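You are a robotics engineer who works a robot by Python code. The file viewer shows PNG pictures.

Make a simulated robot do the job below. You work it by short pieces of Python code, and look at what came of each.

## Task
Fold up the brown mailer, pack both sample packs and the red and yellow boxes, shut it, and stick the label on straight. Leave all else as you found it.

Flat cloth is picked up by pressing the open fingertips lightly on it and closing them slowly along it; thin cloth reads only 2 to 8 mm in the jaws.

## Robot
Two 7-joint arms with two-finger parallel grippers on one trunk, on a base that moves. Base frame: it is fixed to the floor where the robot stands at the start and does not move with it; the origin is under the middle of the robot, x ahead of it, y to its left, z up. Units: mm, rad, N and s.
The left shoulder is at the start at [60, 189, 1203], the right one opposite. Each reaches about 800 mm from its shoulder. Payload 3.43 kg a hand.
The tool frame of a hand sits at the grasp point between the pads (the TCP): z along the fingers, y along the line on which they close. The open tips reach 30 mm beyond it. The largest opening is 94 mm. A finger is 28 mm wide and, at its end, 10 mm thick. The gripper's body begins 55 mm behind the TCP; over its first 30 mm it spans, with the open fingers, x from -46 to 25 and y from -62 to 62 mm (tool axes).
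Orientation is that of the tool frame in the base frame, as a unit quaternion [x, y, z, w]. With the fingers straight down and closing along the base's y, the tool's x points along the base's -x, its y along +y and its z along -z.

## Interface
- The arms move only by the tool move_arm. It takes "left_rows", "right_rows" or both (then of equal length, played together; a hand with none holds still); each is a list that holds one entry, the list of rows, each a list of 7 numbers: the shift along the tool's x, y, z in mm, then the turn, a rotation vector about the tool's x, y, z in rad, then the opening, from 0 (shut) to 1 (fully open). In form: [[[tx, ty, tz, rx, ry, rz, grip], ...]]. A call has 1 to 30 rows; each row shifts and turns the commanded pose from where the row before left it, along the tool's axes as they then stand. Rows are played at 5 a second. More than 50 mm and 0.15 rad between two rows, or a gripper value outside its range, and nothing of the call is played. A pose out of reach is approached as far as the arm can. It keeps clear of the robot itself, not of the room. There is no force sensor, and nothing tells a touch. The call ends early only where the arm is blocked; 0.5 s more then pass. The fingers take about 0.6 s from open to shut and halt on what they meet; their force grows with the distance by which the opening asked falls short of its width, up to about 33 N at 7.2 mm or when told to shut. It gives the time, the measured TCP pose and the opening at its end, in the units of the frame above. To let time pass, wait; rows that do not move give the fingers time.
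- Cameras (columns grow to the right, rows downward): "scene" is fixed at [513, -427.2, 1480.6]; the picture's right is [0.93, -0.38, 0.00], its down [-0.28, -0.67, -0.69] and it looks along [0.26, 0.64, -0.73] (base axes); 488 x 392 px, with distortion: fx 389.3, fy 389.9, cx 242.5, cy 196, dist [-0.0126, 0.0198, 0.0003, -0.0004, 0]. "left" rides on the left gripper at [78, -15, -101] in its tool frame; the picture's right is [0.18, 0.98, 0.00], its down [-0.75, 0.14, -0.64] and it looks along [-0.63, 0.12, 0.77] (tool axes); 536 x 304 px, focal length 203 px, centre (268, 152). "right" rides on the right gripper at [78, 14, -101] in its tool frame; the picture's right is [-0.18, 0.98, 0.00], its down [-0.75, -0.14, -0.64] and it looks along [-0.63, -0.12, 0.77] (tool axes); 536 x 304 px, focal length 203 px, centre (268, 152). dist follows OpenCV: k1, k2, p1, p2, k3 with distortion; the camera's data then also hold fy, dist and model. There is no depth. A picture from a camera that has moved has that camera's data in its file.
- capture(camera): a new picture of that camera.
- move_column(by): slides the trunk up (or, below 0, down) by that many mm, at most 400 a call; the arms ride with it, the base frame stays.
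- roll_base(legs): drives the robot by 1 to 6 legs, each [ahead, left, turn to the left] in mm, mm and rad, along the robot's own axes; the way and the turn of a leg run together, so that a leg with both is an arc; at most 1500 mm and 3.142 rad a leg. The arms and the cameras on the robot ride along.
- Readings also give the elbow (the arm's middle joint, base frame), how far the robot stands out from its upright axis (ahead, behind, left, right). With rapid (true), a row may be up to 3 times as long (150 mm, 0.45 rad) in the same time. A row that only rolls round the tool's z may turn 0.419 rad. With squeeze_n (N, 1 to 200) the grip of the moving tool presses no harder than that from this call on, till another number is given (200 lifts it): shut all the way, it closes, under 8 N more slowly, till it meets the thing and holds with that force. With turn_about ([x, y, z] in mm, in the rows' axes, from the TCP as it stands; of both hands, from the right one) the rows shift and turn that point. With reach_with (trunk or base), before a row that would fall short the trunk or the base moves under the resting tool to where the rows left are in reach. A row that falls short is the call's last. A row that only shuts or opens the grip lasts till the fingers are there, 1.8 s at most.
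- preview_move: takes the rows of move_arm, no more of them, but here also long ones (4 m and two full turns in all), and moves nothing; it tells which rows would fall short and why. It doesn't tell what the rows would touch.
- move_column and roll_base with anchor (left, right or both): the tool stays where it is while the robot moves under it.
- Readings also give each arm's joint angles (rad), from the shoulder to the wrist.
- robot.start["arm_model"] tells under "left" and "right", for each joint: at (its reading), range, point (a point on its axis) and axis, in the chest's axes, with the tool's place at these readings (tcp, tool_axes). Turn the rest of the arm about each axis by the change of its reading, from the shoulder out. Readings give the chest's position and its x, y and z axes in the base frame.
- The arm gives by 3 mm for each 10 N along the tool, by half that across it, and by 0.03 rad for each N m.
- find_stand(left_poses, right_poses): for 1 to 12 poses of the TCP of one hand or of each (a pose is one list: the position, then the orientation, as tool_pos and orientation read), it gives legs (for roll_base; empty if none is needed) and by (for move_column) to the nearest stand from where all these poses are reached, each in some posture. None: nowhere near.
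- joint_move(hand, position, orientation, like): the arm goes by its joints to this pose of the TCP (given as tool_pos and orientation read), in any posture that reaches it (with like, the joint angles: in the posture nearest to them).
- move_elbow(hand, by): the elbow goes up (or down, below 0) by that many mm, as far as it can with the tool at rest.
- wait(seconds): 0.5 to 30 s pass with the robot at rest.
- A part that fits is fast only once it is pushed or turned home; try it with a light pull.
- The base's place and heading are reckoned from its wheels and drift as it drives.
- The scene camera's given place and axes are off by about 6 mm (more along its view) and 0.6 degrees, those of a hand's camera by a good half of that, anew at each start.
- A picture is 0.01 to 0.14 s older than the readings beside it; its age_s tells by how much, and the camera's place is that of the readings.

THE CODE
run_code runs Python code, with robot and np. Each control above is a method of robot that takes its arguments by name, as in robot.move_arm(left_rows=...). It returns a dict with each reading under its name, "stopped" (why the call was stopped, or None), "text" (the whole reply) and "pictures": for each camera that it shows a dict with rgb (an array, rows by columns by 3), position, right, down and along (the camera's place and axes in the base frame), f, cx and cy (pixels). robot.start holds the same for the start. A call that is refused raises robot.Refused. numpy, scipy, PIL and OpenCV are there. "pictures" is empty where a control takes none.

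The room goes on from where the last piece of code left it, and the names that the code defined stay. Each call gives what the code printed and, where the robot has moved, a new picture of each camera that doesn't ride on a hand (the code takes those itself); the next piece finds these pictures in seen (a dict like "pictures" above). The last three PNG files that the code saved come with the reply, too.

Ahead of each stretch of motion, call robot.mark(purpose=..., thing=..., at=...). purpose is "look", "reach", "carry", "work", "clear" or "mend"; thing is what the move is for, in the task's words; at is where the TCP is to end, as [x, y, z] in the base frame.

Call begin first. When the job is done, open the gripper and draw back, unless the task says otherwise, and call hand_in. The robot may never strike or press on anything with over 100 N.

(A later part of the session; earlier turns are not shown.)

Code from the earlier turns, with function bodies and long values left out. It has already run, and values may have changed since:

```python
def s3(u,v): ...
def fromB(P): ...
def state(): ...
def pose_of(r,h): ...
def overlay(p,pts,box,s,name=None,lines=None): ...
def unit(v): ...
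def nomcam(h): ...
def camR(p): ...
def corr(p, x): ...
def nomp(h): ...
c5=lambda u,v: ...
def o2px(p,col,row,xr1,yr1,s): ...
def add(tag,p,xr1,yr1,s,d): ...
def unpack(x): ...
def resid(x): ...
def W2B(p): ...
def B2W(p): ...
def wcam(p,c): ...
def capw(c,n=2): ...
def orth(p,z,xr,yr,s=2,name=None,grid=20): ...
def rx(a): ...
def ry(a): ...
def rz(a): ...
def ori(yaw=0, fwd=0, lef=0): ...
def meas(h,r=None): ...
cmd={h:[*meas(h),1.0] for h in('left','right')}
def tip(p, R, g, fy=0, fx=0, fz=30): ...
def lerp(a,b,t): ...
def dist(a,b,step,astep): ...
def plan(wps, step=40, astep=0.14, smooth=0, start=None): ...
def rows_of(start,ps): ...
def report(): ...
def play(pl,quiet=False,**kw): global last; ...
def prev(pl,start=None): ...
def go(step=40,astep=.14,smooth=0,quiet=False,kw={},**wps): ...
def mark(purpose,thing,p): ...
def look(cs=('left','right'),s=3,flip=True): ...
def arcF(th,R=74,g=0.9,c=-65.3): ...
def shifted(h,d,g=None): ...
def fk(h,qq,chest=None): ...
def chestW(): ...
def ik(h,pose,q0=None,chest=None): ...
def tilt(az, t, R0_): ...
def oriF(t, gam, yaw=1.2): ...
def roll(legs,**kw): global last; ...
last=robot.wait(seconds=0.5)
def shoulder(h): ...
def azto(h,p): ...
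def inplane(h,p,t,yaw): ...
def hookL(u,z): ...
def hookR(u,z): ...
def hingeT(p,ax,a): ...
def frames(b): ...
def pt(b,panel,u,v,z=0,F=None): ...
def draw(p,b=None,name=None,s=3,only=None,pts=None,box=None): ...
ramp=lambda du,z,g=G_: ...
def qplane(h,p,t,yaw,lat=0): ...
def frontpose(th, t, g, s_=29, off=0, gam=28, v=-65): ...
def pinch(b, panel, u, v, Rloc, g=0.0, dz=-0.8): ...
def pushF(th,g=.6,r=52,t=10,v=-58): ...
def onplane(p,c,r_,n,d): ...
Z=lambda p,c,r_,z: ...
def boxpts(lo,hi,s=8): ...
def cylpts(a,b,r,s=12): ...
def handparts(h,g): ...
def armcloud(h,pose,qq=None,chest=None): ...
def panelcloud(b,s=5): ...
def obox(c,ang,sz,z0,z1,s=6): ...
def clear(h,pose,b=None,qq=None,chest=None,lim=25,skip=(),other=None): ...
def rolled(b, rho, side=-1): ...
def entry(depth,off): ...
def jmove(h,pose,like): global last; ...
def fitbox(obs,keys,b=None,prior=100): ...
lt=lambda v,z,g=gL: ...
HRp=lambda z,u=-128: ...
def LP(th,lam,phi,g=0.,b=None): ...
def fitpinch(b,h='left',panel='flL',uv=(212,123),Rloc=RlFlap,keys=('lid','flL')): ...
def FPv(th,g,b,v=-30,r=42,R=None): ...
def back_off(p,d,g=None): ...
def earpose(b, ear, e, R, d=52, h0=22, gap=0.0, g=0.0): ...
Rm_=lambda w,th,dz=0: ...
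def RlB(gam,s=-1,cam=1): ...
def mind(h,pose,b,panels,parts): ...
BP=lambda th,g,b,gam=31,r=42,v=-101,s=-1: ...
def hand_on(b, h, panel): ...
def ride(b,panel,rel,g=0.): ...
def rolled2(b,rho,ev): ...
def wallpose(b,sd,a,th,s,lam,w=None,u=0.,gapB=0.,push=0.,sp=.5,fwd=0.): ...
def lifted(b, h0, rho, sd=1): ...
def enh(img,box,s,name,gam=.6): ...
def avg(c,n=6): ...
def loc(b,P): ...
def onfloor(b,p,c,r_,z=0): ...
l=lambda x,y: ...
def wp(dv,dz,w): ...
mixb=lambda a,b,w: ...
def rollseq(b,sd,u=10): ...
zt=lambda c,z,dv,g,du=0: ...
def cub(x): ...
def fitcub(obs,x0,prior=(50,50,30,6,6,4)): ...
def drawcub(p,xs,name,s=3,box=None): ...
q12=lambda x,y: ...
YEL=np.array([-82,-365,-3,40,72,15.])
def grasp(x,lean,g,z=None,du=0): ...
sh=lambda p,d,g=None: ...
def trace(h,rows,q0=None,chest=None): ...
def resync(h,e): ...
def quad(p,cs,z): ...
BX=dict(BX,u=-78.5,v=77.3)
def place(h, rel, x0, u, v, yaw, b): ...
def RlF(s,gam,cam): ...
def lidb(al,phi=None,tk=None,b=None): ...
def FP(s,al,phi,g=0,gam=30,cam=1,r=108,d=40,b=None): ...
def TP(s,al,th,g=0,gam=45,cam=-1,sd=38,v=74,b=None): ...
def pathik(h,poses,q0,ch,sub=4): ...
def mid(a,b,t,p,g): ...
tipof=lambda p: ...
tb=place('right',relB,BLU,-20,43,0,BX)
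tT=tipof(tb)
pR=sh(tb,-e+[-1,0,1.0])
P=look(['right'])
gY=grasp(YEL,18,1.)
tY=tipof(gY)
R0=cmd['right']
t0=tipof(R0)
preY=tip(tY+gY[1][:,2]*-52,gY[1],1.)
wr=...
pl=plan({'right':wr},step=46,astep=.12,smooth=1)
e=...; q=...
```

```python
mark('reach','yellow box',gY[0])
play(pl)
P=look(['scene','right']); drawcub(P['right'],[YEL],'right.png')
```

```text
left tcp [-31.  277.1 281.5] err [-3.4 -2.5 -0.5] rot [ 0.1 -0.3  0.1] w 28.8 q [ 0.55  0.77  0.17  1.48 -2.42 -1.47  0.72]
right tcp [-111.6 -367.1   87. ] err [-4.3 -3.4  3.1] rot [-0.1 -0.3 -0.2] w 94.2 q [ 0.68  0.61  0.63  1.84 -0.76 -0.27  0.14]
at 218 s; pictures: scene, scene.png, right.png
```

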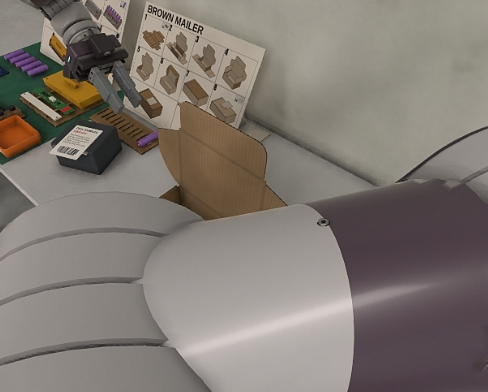

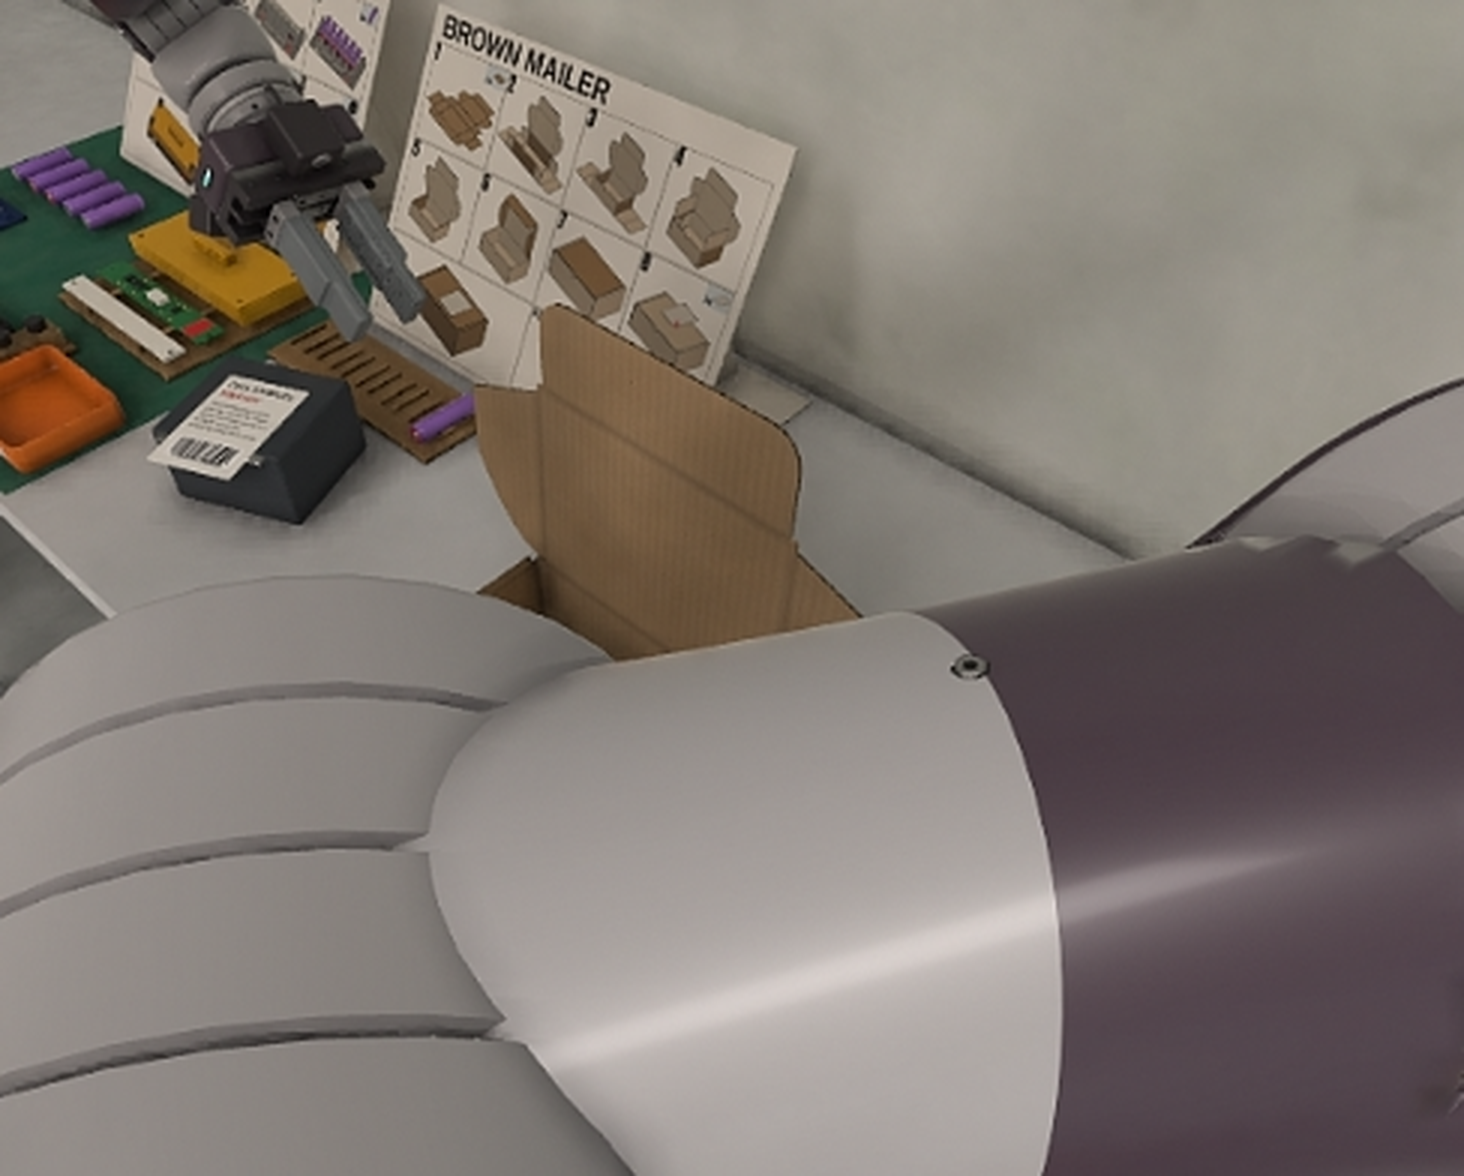

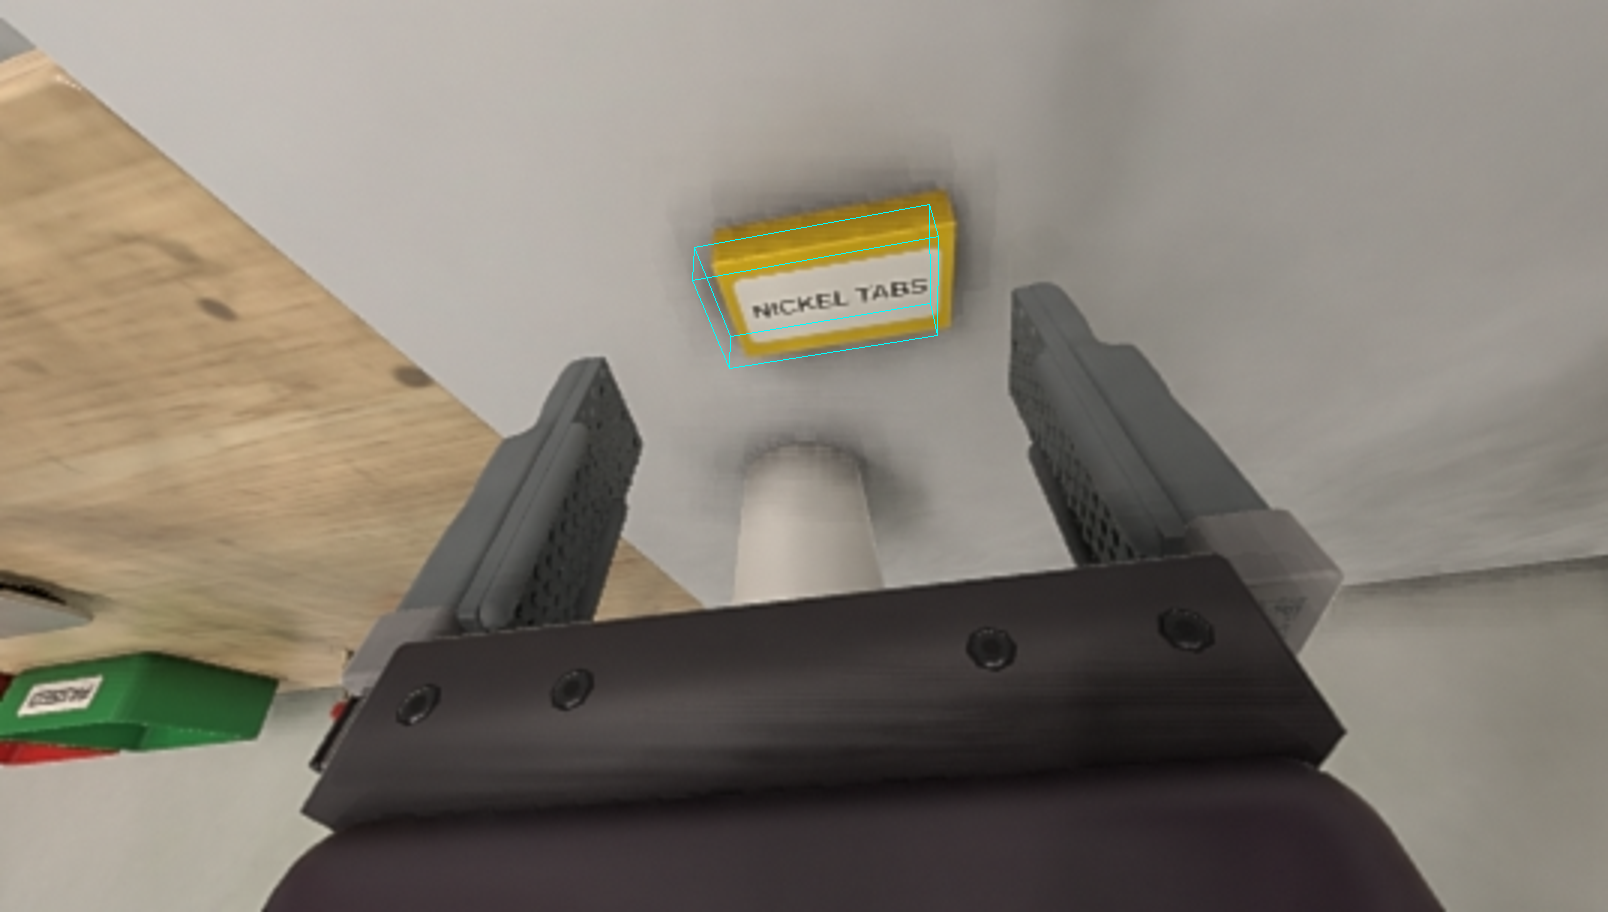

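```python
p=P['right']
obs=[(p,(-1,-1,0),s3(716,230)),(p,(-1,1,0),s3(945,189)),(p,(-1,-1,1),s3(712,264)),(p,(-1,1,1),s3(957,222)),(p,(1,-1,1),s3(746,355)),(p,(1,1,1),s3(951,326))]
YEL=fitcub(obs,YEL)
for ln in(16,19):
    g_=grasp(YEL,ln,.88); p_=place('right',g_,YEL,-14,-42,0,BX); print(ln,clear('right',[p_[0],p_[1],.9],BX,lim=22,skip=('green','red')), '|',clear('right',g_,None,lim=40,skip=('yellow',)))
```

```text
[ -86.2 -358.7   -3.8   39.9   69.    15.3] res [-0.5 -0.1  0.5  0.   0.3 -0.1 -0.3  0.2  0.1  0.3 -0.2 -0.3]
16 finger-table 5, finger-bot 4, finger-feR 13, finger-beR 17, finger-outR 16, finger-spR 9, finger-inR 9, body-feR 16, body-outR 17, body-spR 12, body-inR 12 | finger-table 3
19 finger-table 5, finger-bot 4, finger-feR 13, finger-beR 17, finger-outR 16, finger-spR 9, finger-inR 9, body-front 20, body-feR 15, body-outR 16, body-spR 10, body-inR 10 | finger-table 3
at 218 s; pictures: none, as the robot has not moved
```

```python
e=meas('right')[0]-cmd['right'][0]
gY=grasp(YEL,18,.92); pY=sh(gY,-e+[-1,-1,0])
go(right=[back_off(pY,20,.97),pY],step=22,quiet=True); print(tipof([*meas('right')]).round(1),tipof(gY).round(1))
go(right=[[pY[0],pY[1],.6],[pY[0],pY[1],.3],[pY[0],pY[1],0]])
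relY=[*meas('right'),0]
P=look(['right'])
```

```text
[ -85.9 -361.1    4.7] [ -86.2 -358.7    5.9]
left tcp [-31.  277.1 281.5] err [-3.4 -2.5 -0.5] rot [ 0.1 -0.3  0.1] w 28.8 q [ 0.55  0.77  0.17  1.48 -2.42 -1.47  0.72]
right tcp [ -94.9 -359.9   34.8] err [-2.8 -4.3  3.4] rot [ 0.   0.2 -0.1] w 69.0 q [ 0.62  0.75  0.72  1.65 -0.62 -0.29  0.06]
at 221 s; pictures: scene, right.png
```

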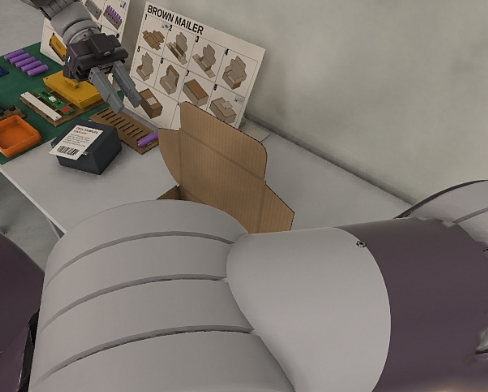

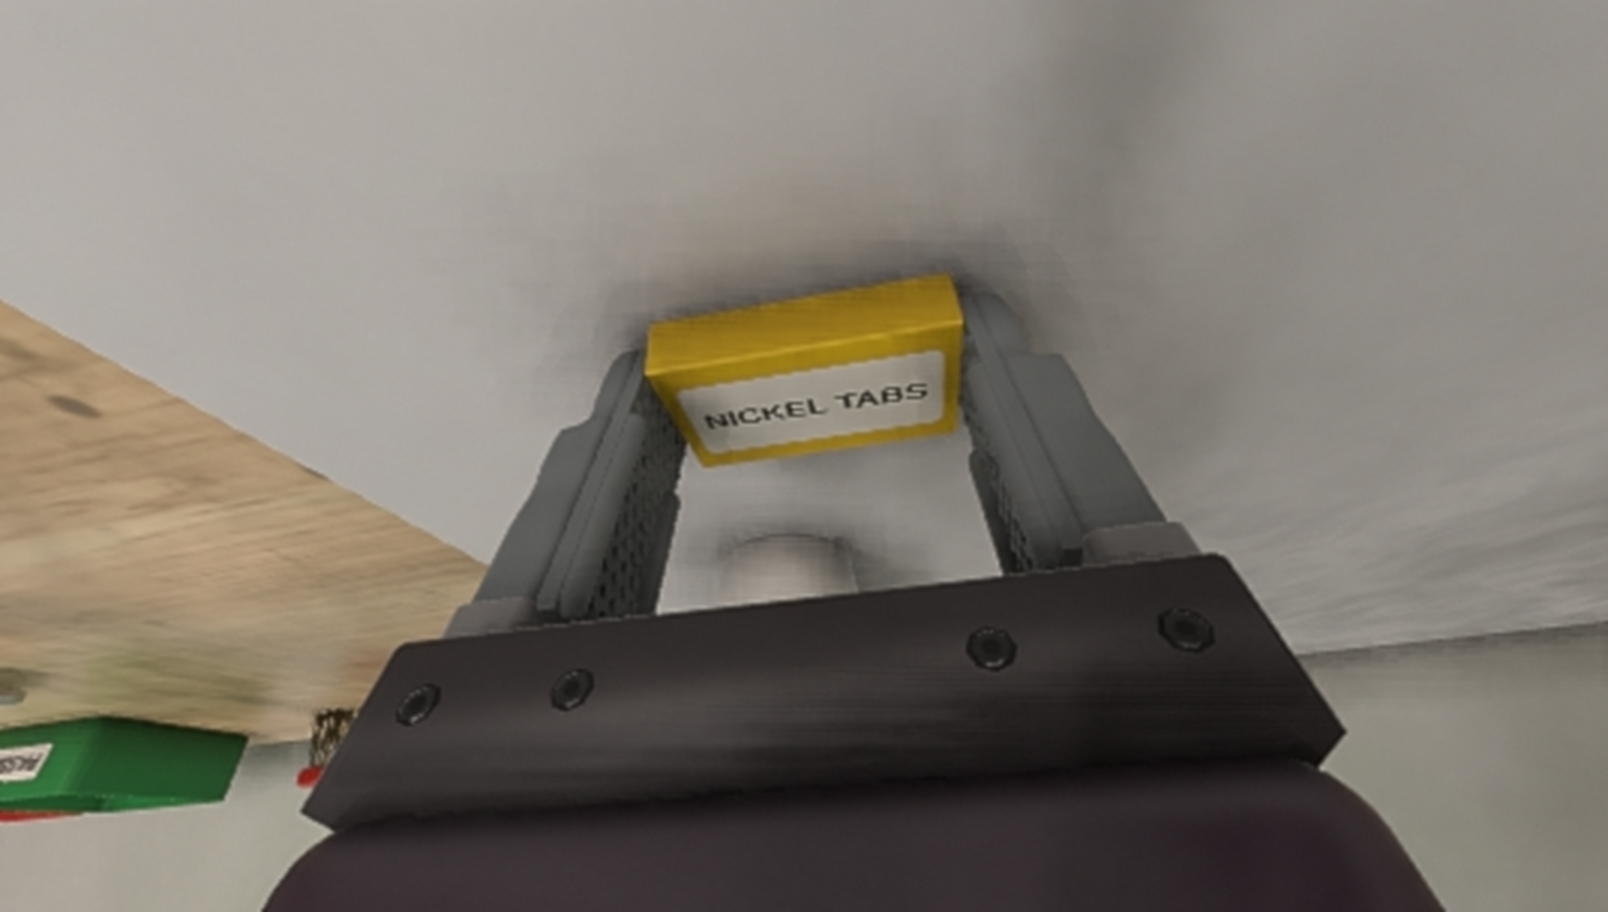

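```python
YEL[1]=tipof(relY)[1]
ty=place('right',relY,YEL,-12,-40,0,BX); tT=tipof(ty); R0=cmd['right']; t0=tipof(R0)
wr=[tip(t0+[-3,0,30],R0[1],0),tip([-92,-260,100],rz(-2)@ori(0,20),0),tip([-92,-100,122],rz(-1)@ori(0,20),0),tip(tT+[0,0,112],ty[1],0),tip(tT+[2,3,30],ty[1],0)]
pl=plan({'right':wr},step=38,astep=.1,smooth=1); r=prev(pl)
bad=[(tipof(p).round(),clear('right',[p[0],p[1],.75],BX,lim=14,skip=('green','red','blue','yellow'))) for p in pl['right']]
print([b for b in bad if b[1]])
assert 'every row' in r['text']
mark('carry','yellow box',ty[0])
play(pl)
P=look(['right']); draw(P['right'],BX,'right.png',only=['bot','back','inR','inL','front'])
```

```text
14 rows: every row is in reach
[]
left tcp [-30.6 279.8 280. ] err [-3.   0.2 -2. ] rot [-0.  -0.3  0.1] w 28.8 q [ 0.55  0.77  0.17  1.48 -2.42 -1.46  0.72]
right tcp [-99.1  37.4  71. ] err [-1.9 -2.9  4.6] rot [ 0.1 -0.1 -0.1] w 69.0 q [-0.7   0.74  0.52  1.8   0.89 -0.26 -0.2 ]
at 224 s; pictures: scene, right.png
```

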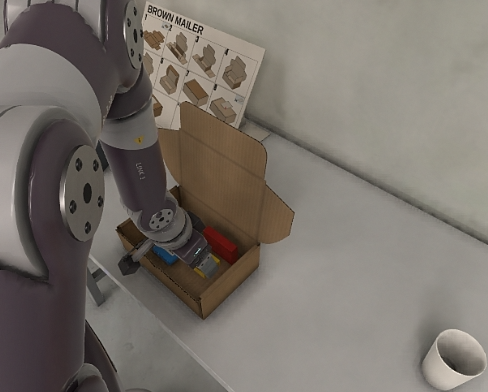

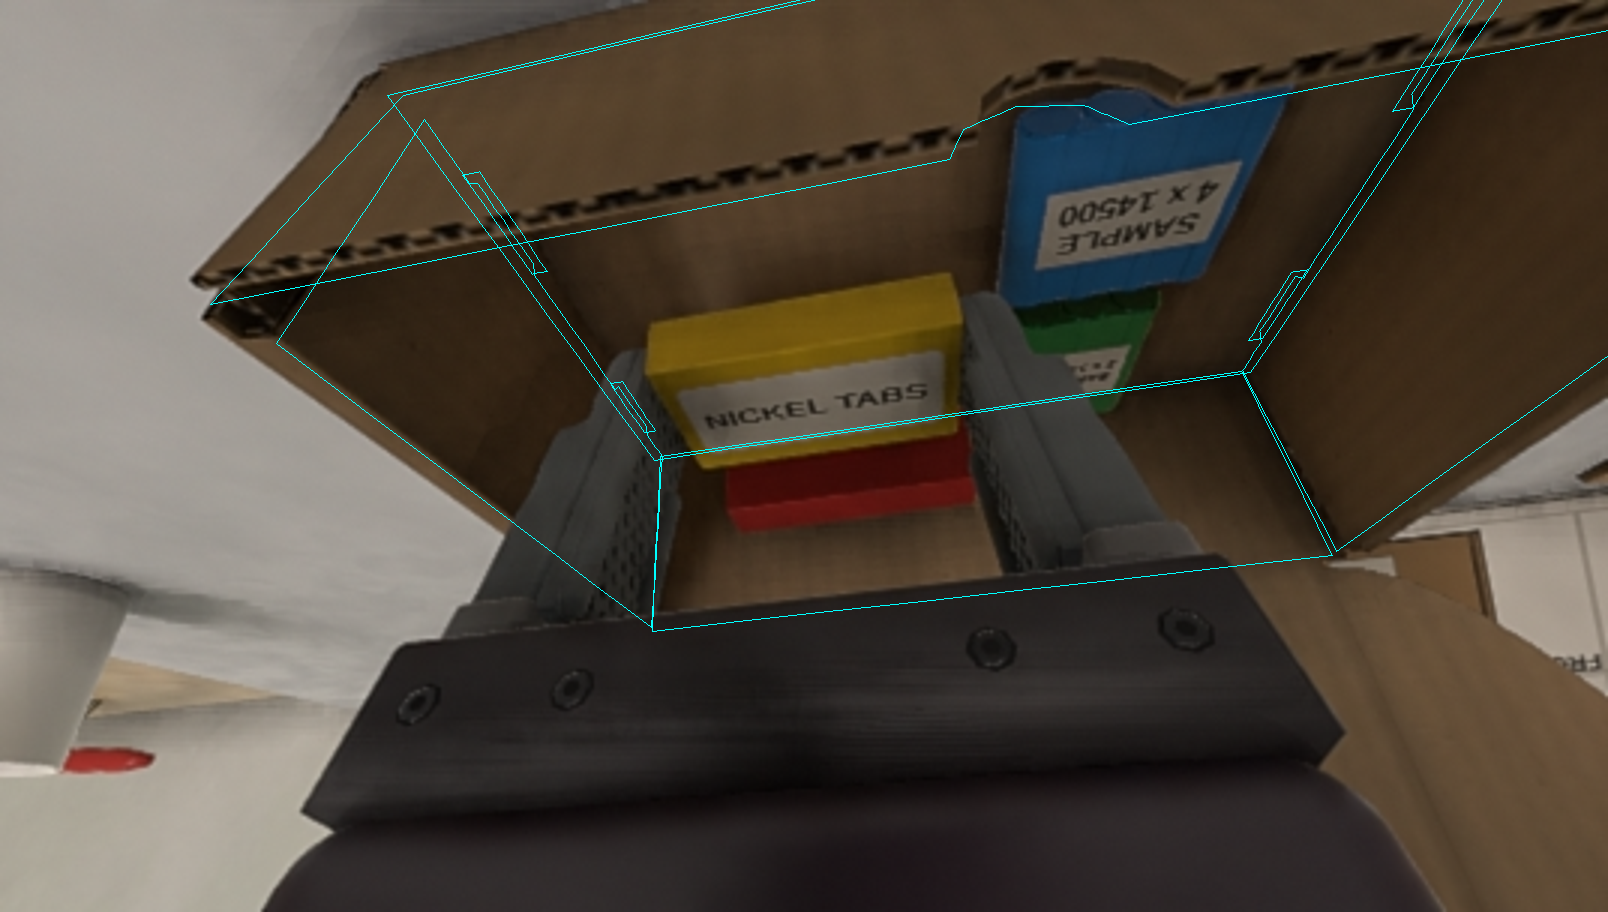

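```python
e=meas('right')[0]-cmd['right'][0]
pR=sh(ty,-e+[-1,-1,1.6])
go(right=[sh(pR,[0,0,9]),pR],step=18,quiet=True); print(tipof([*meas('right')]).round(1),tT.round(1))
mark('clear','yellow box',pR[0]+[-10,0,110])
go(right=[[pR[0],pR[1],.85]],quiet=True)
go(right=[sh(pR,[-2,0,45],.85),sh(pR,[-12,-8,115],.85)],smooth=1)
P=look(['scene','right']); PK=P; draw(P['right'],BX,'right.png',only=['bot','back','inR','inL','front'])
```

```text
[-91.1  36.9   8.2] [-90.1  37.3   7.8]
left tcp [-30.9 279.7 280.1] err [-3.3  0.1 -1.9] rot [ 0.1 -0.2  0.1] w 28.8 q [ 0.55  0.77  0.17  1.48 -2.42 -1.47  0.72]
right tcp [-114.5   28.2  150. ] err [-4.1 -3.1  1.6] rot [ 0.1 -0.1 -0.1] w 79.9 q [-0.7   0.59  0.27  2.12  1.15 -0.22 -0.46]
at 228 s; pictures: scene, scene.png, right.png
```

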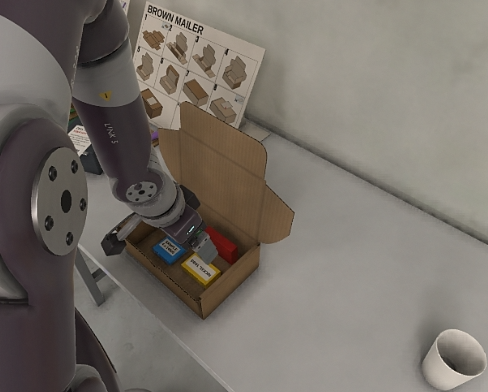

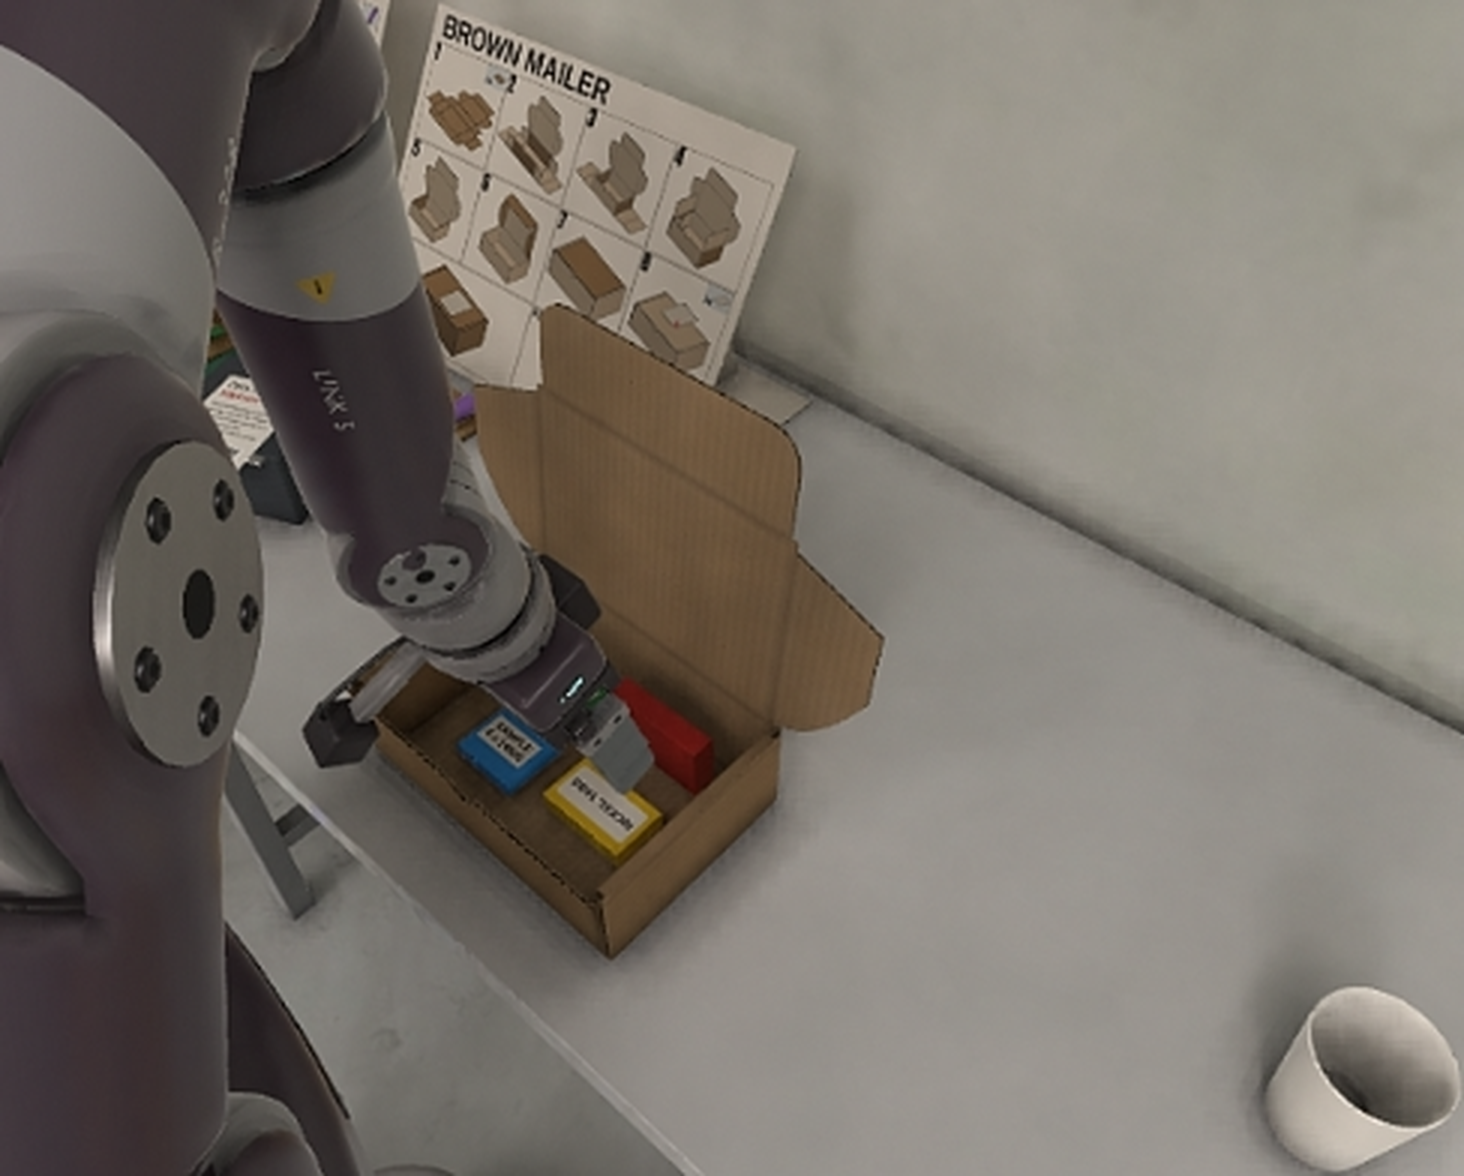

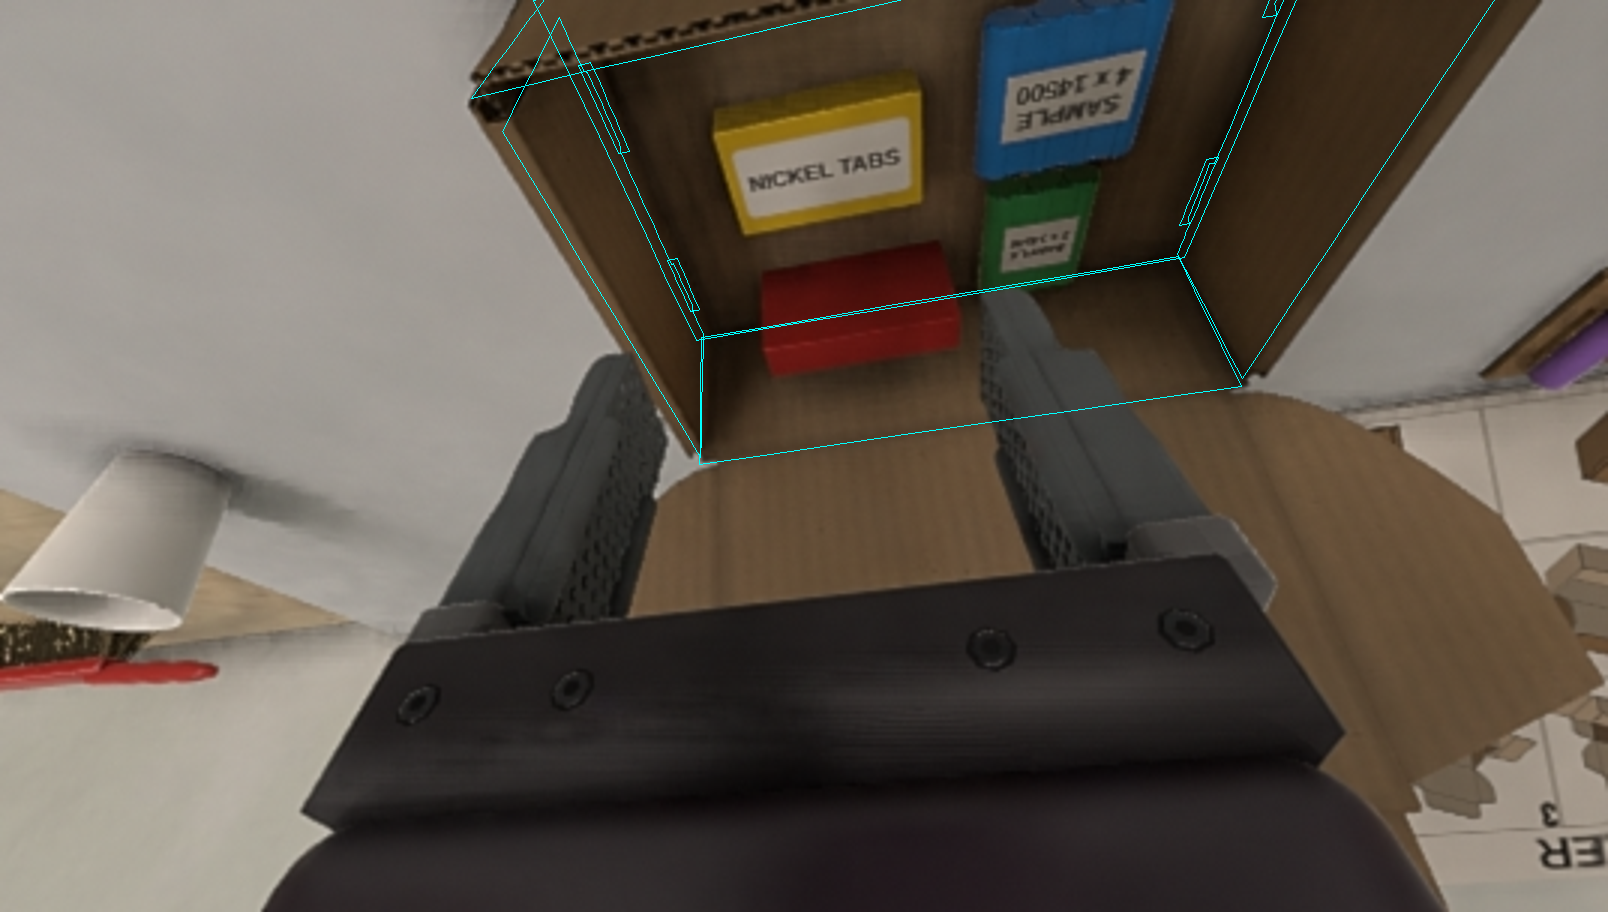

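```python
errs={h:meas(h)[0]-cmd[h][0] for h in cmd}
mark('reach','mailer lid',TP(1,97,0,gam=55)[0])
roll([[-95,62,0]])
for h in cmd: resync(h,errs[h])
report(); print(chestW()[0].round())
P=look(['scene','left','right']); 
for c in('left','right','scene'): draw(P[c],BX,c+'.png',only=['bot','back','lid','tuck','flL','flR','front'])
```

```text
None
[ 267.7   -198.4      0.454] [ 151.8   -182.1      0.454]
left tcp [-127.3  340.5  280.4] err [-2.8 -4.7 -1.6] rot [-0.1 -0.   0.1] w 28.8 q [ 0.55  0.77  0.17  1.48 -2.42 -1.47  0.73]
right tcp [-208.    89.3  149.7] err [-0.7 -7.6  1.3] rot [ 0.1 -0.1 -0. ] w 79.9 q [-0.7   0.6   0.27  2.12  1.15 -0.22 -0.46]
left tcp [-127.3  340.5  280.4] err [-3.3  0.1 -1.9] rot [0. 0. 0.] w 28.8 q [ 0.55  0.77  0.17  1.48 -2.42 -1.47  0.73]
right tcp [-208.    89.3  149.7] err [-4.1 -3.1  1.6] rot [0. 0. 0.] w 79.9 q [-0.7   0.6   0.27  2.12  1.15 -0.22 -0.46]
[-566.   79.  400.]
at 230 s; pictures: scene, left.png, right.png, scene.png
```

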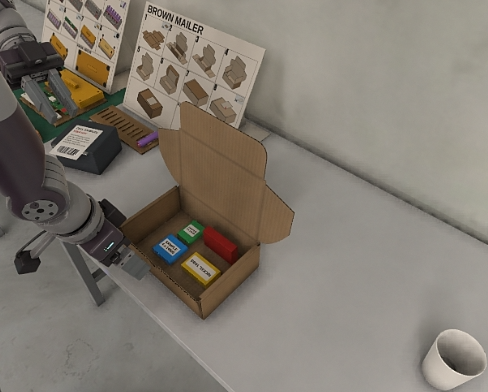

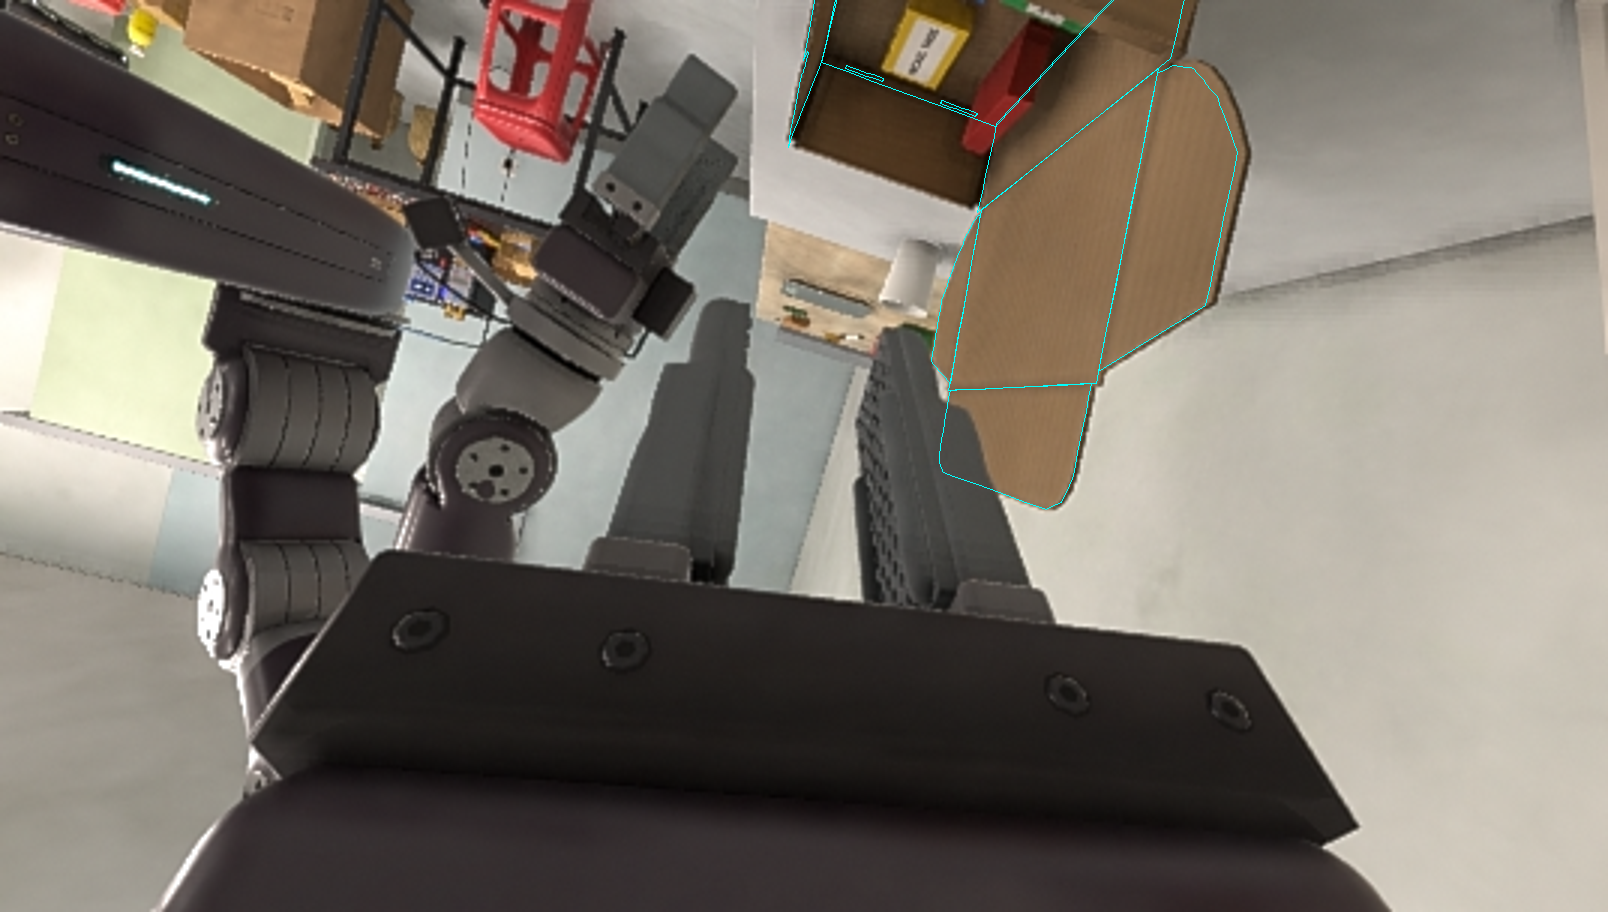

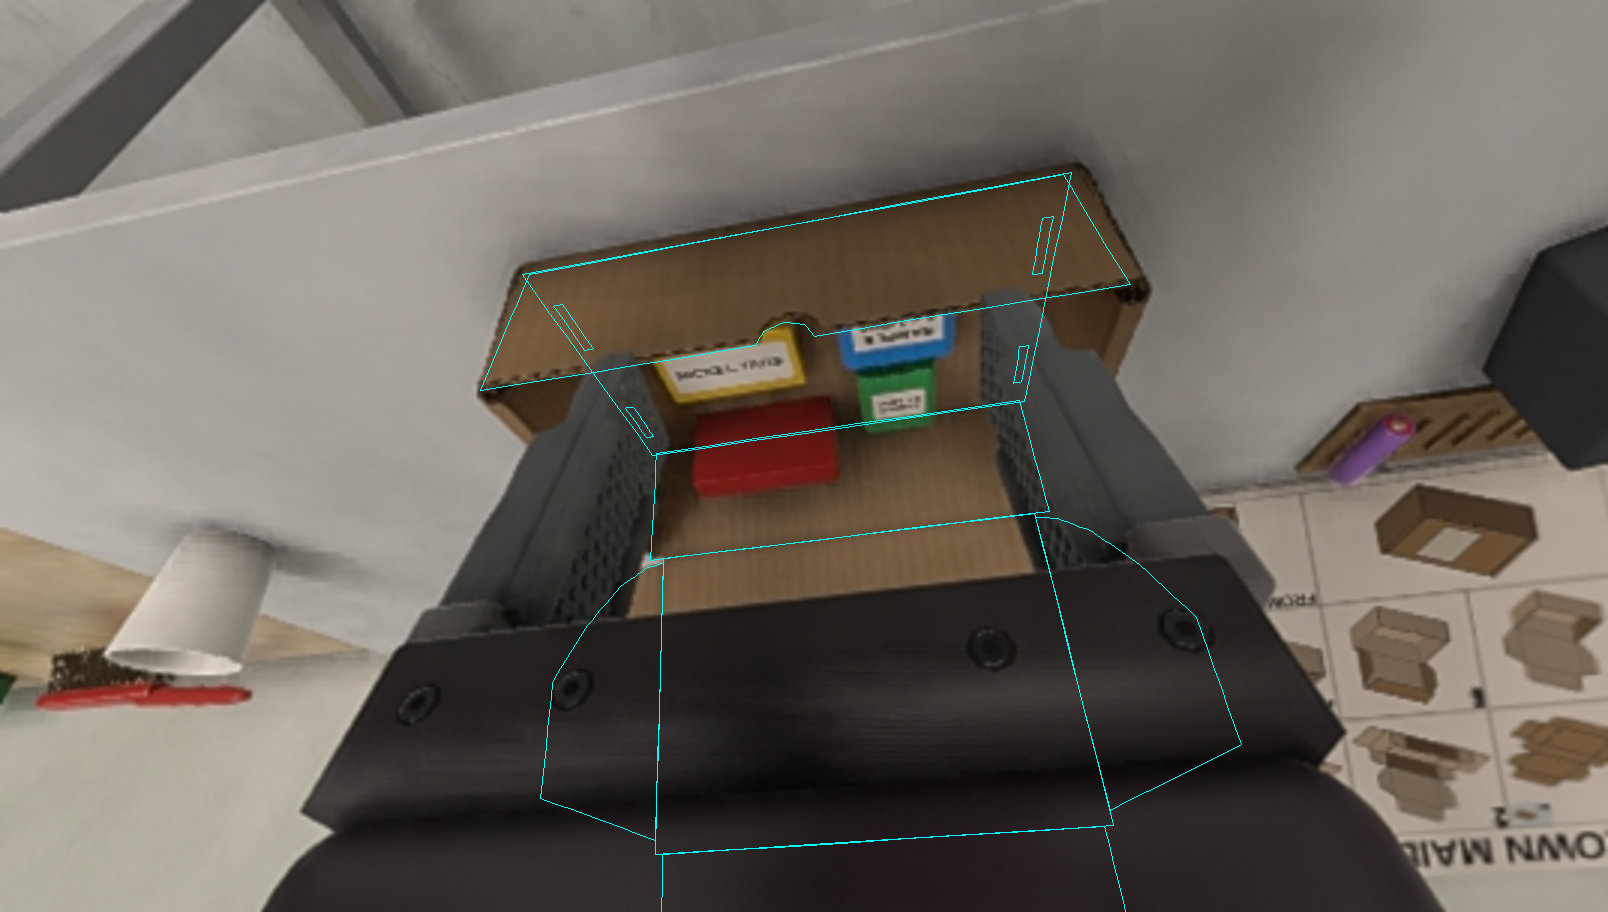

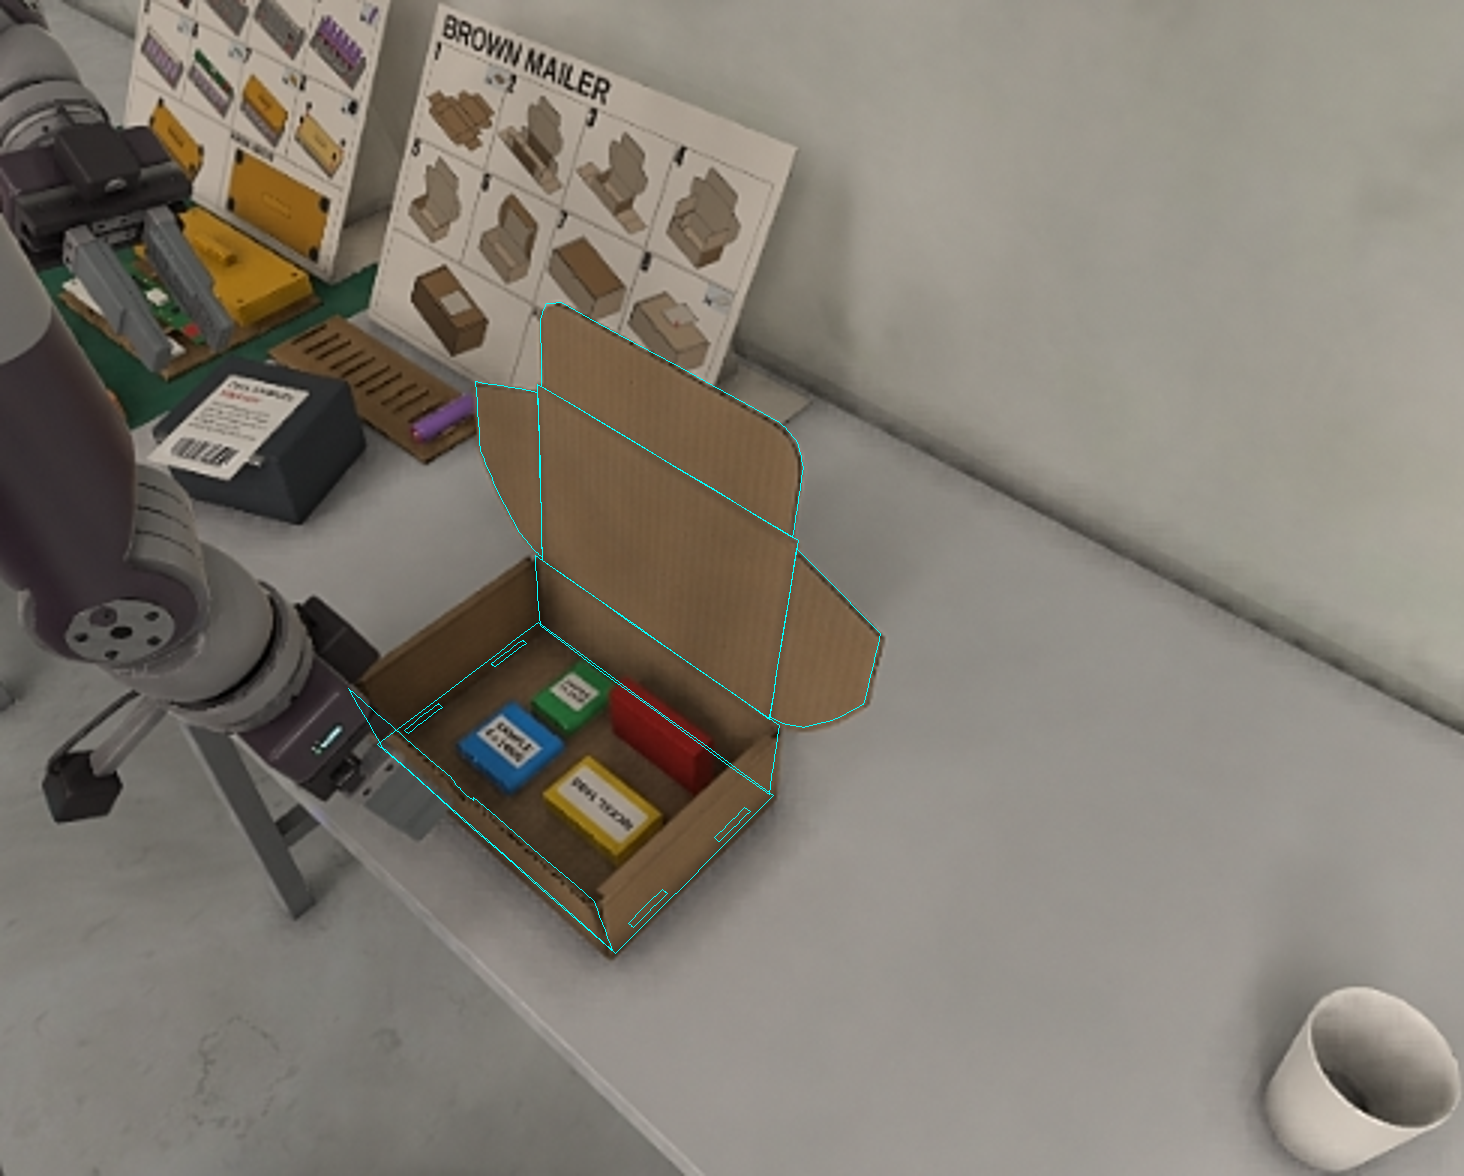

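```python
BX=dict(BX,v=78.5)
GT=55
preT=back_off(TP(1,97,0,g=.32,gam=GT,sd=36,v=76),58)
preFR=back_off(FP(-1,97,0,g=.32,cam=-1),75)
R0=cmd['right']; L0=cmd['left']
def blend(a,b,t,p,g,extra=np.eye(3)): return tip(p,extra@lerp(a,b,t)[1],g)
print(tipof(preT).round(),tipof(preFR).round())
wr=[blend(R0,preFR,.15,[-160,10,150],.7,ry(-14)),blend(R0,preFR,.5,[-95,-80,205],.45,ry(-16)),blend(R0,preFR,.85,[-25,-112,243],.32,ry(-5)),preFR]
wl=[lerp(L0,preT,t) for t in(.2,.5,.8,1)]
pl=plan({'left':wl,'right':wr},step=40,astep=.13,smooth=1); r=prev(pl)
for h in('right','left'):
    q=np.array(last[h+'_joint angles'])
    for p in pl[h]:
        q,e=ik(h,p,q); print(h[0],tipof(p).round(),q.round(2),round(e,1),clear(h,p,BX,q,lim=25,skip=('green','red','blue','yellow')))
```

```text
[ 30. 202. 288.] [  25. -106.  243.]
14 rows: every row is in reach
r [-182.   63.  130.] [-0.61  0.44  0.5   2.07  0.74 -0.3  -0.22] 0.0 
r [-170.   34.  141.] [-0.51  0.34  0.61  2.1   0.42 -0.41 -0.09] 0.0 
r [-156.    9.  153.] [-0.37  0.29  0.64  2.13  0.15 -0.45 -0.06] 0.0 
r [-142.  -15.  165.] [-0.21  0.27  0.62  2.15 -0.14 -0.47 -0.04] 0.0 
r [-127.  -35.  177.] [-0.08  0.29  0.53  2.16 -0.46 -0.44  0.03] 0.0 
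r [-113.  -54.  189.] [ 0.04  0.35  0.4   2.17 -0.81 -0.42  0.16] 0.0 
r [-98. -68. 200.] [ 0.12  0.45  0.24  2.16 -1.22 -0.42  0.4 ] 0.0 
r [-83. -82. 210.] [ 0.18  0.53  0.11  2.11 -1.64 -0.46  0.66] 0.0 
r [-69. -91. 219.] [ 0.22  0.6   0.02  2.01 -1.99 -0.55  0.9 ] 0.0 
r [-54. -98. 227.] [ 0.23  0.68 -0.04  1.88 -2.24 -0.68  1.07] 0.0 
r [ -38. -104.  235.] [ 0.24  0.77 -0.09  1.72 -2.41 -0.83  1.16] 0.0 
r [ -21. -108.  240.] [ 0.24  0.88 -0.14  1.54 -2.53 -1.01  1.2 ] 0.0 
r [   0. -109.  243.] [ 0.22  1.03 -0.19  1.29 -2.6  -1.2   1.24] 0.0 
r [  25. -106.  243.] [ 0.2   1.25 -0.24  0.92 -2.65 -1.46  1.29] 0.0 
l [-115.  308.  267.] [ 0.51  0.8   0.15  1.45 -2.4  -1.47  0.76] 0.0 
l [-104.  300.  268.] [ 0.49  0.81  0.14  1.42 -2.38 -1.48  0.79] 0.0 
l [-93. 292. 270.] [ 0.46  0.83  0.13  1.39 -2.36 -1.48  0.81] 0.0 
l [-82. 284. 272.] [ 0.44  0.85  0.12  1.36 -2.35 -1.48  0.84] 0.0 
l [-72. 276. 273.] [ 0.42  0.87  0.11  1.33 -2.34 -1.49  0.87] 0.0 
l [-61. 269. 275.] [ 0.39  0.89  0.09  1.3  -2.32 -1.49  0.9 ] 0.0 
l [-51. 261. 276.] [ 0.37  0.92  0.08  1.26 -2.31 -1.5   0.93] 0.0 
l [-41. 254. 278.] [ 0.35  0.94  0.06  1.22 -2.3  -1.5   0.96] 0.0 
l [-31. 246. 279.] [ 0.33  0.97  0.05  1.18 -2.29 -1.51  0.99] 0.0 
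l [-21. 239. 280.] [ 0.31  1.    0.03  1.14 -2.28 -1.51  1.02] 0.0 
l [-10. 231. 282.] [ 0.29  1.03  0.01  1.09 -2.27 -1.52  1.05] 0.0 
l [  1. 223. 284.] [ 0.27  1.07 -0.01  1.03 -2.26 -1.54  1.1 ] 0.0 
l [ 15. 213. 286.] [ 0.25  1.12 -0.04  0.96 -2.25 -1.55  1.15] 0.0 
l [ 30. 202. 288.] [ 0.22  1.2  -0.08  0.85 -2.24 -1.58  1.22] 0.0
at 230 s; pictures: scene
```

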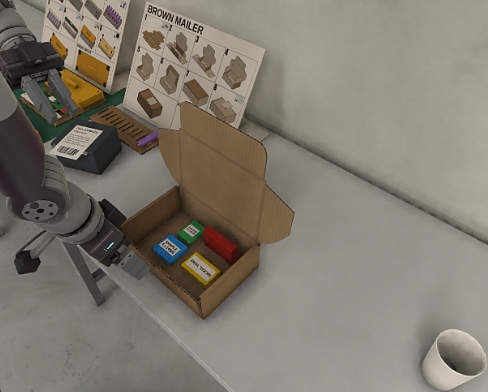

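```python
mark('reach','mailer lid tuck',TP(1,97,0,gam=GT,sd=36,v=76)[0])
play(pl)
P=look(['scene','left','right']); 
for c in('left','right','scene'): draw(P[c],BX,c+'.png',only=['back','lid','tuck','flL','flR','front'])
```

```text
left tcp [ 28.4 226.7 304.2] err [-3.9  0.1 -0.6] rot [-0.   0.1 -0.1] w 30.0 q [ 0.23  1.16 -0.05  0.89 -2.24 -1.57  1.19]
right tcp [  22.5 -123.6  271.8] err [-5.4 -2.6  2.7] rot [-0.1  0.2 -0.1] w 30.7 q [ 0.21  1.2  -0.24  1.   -2.65 -1.44  1.27]
at 233 s; pictures: scene, left.png, right.png, scene.png
```

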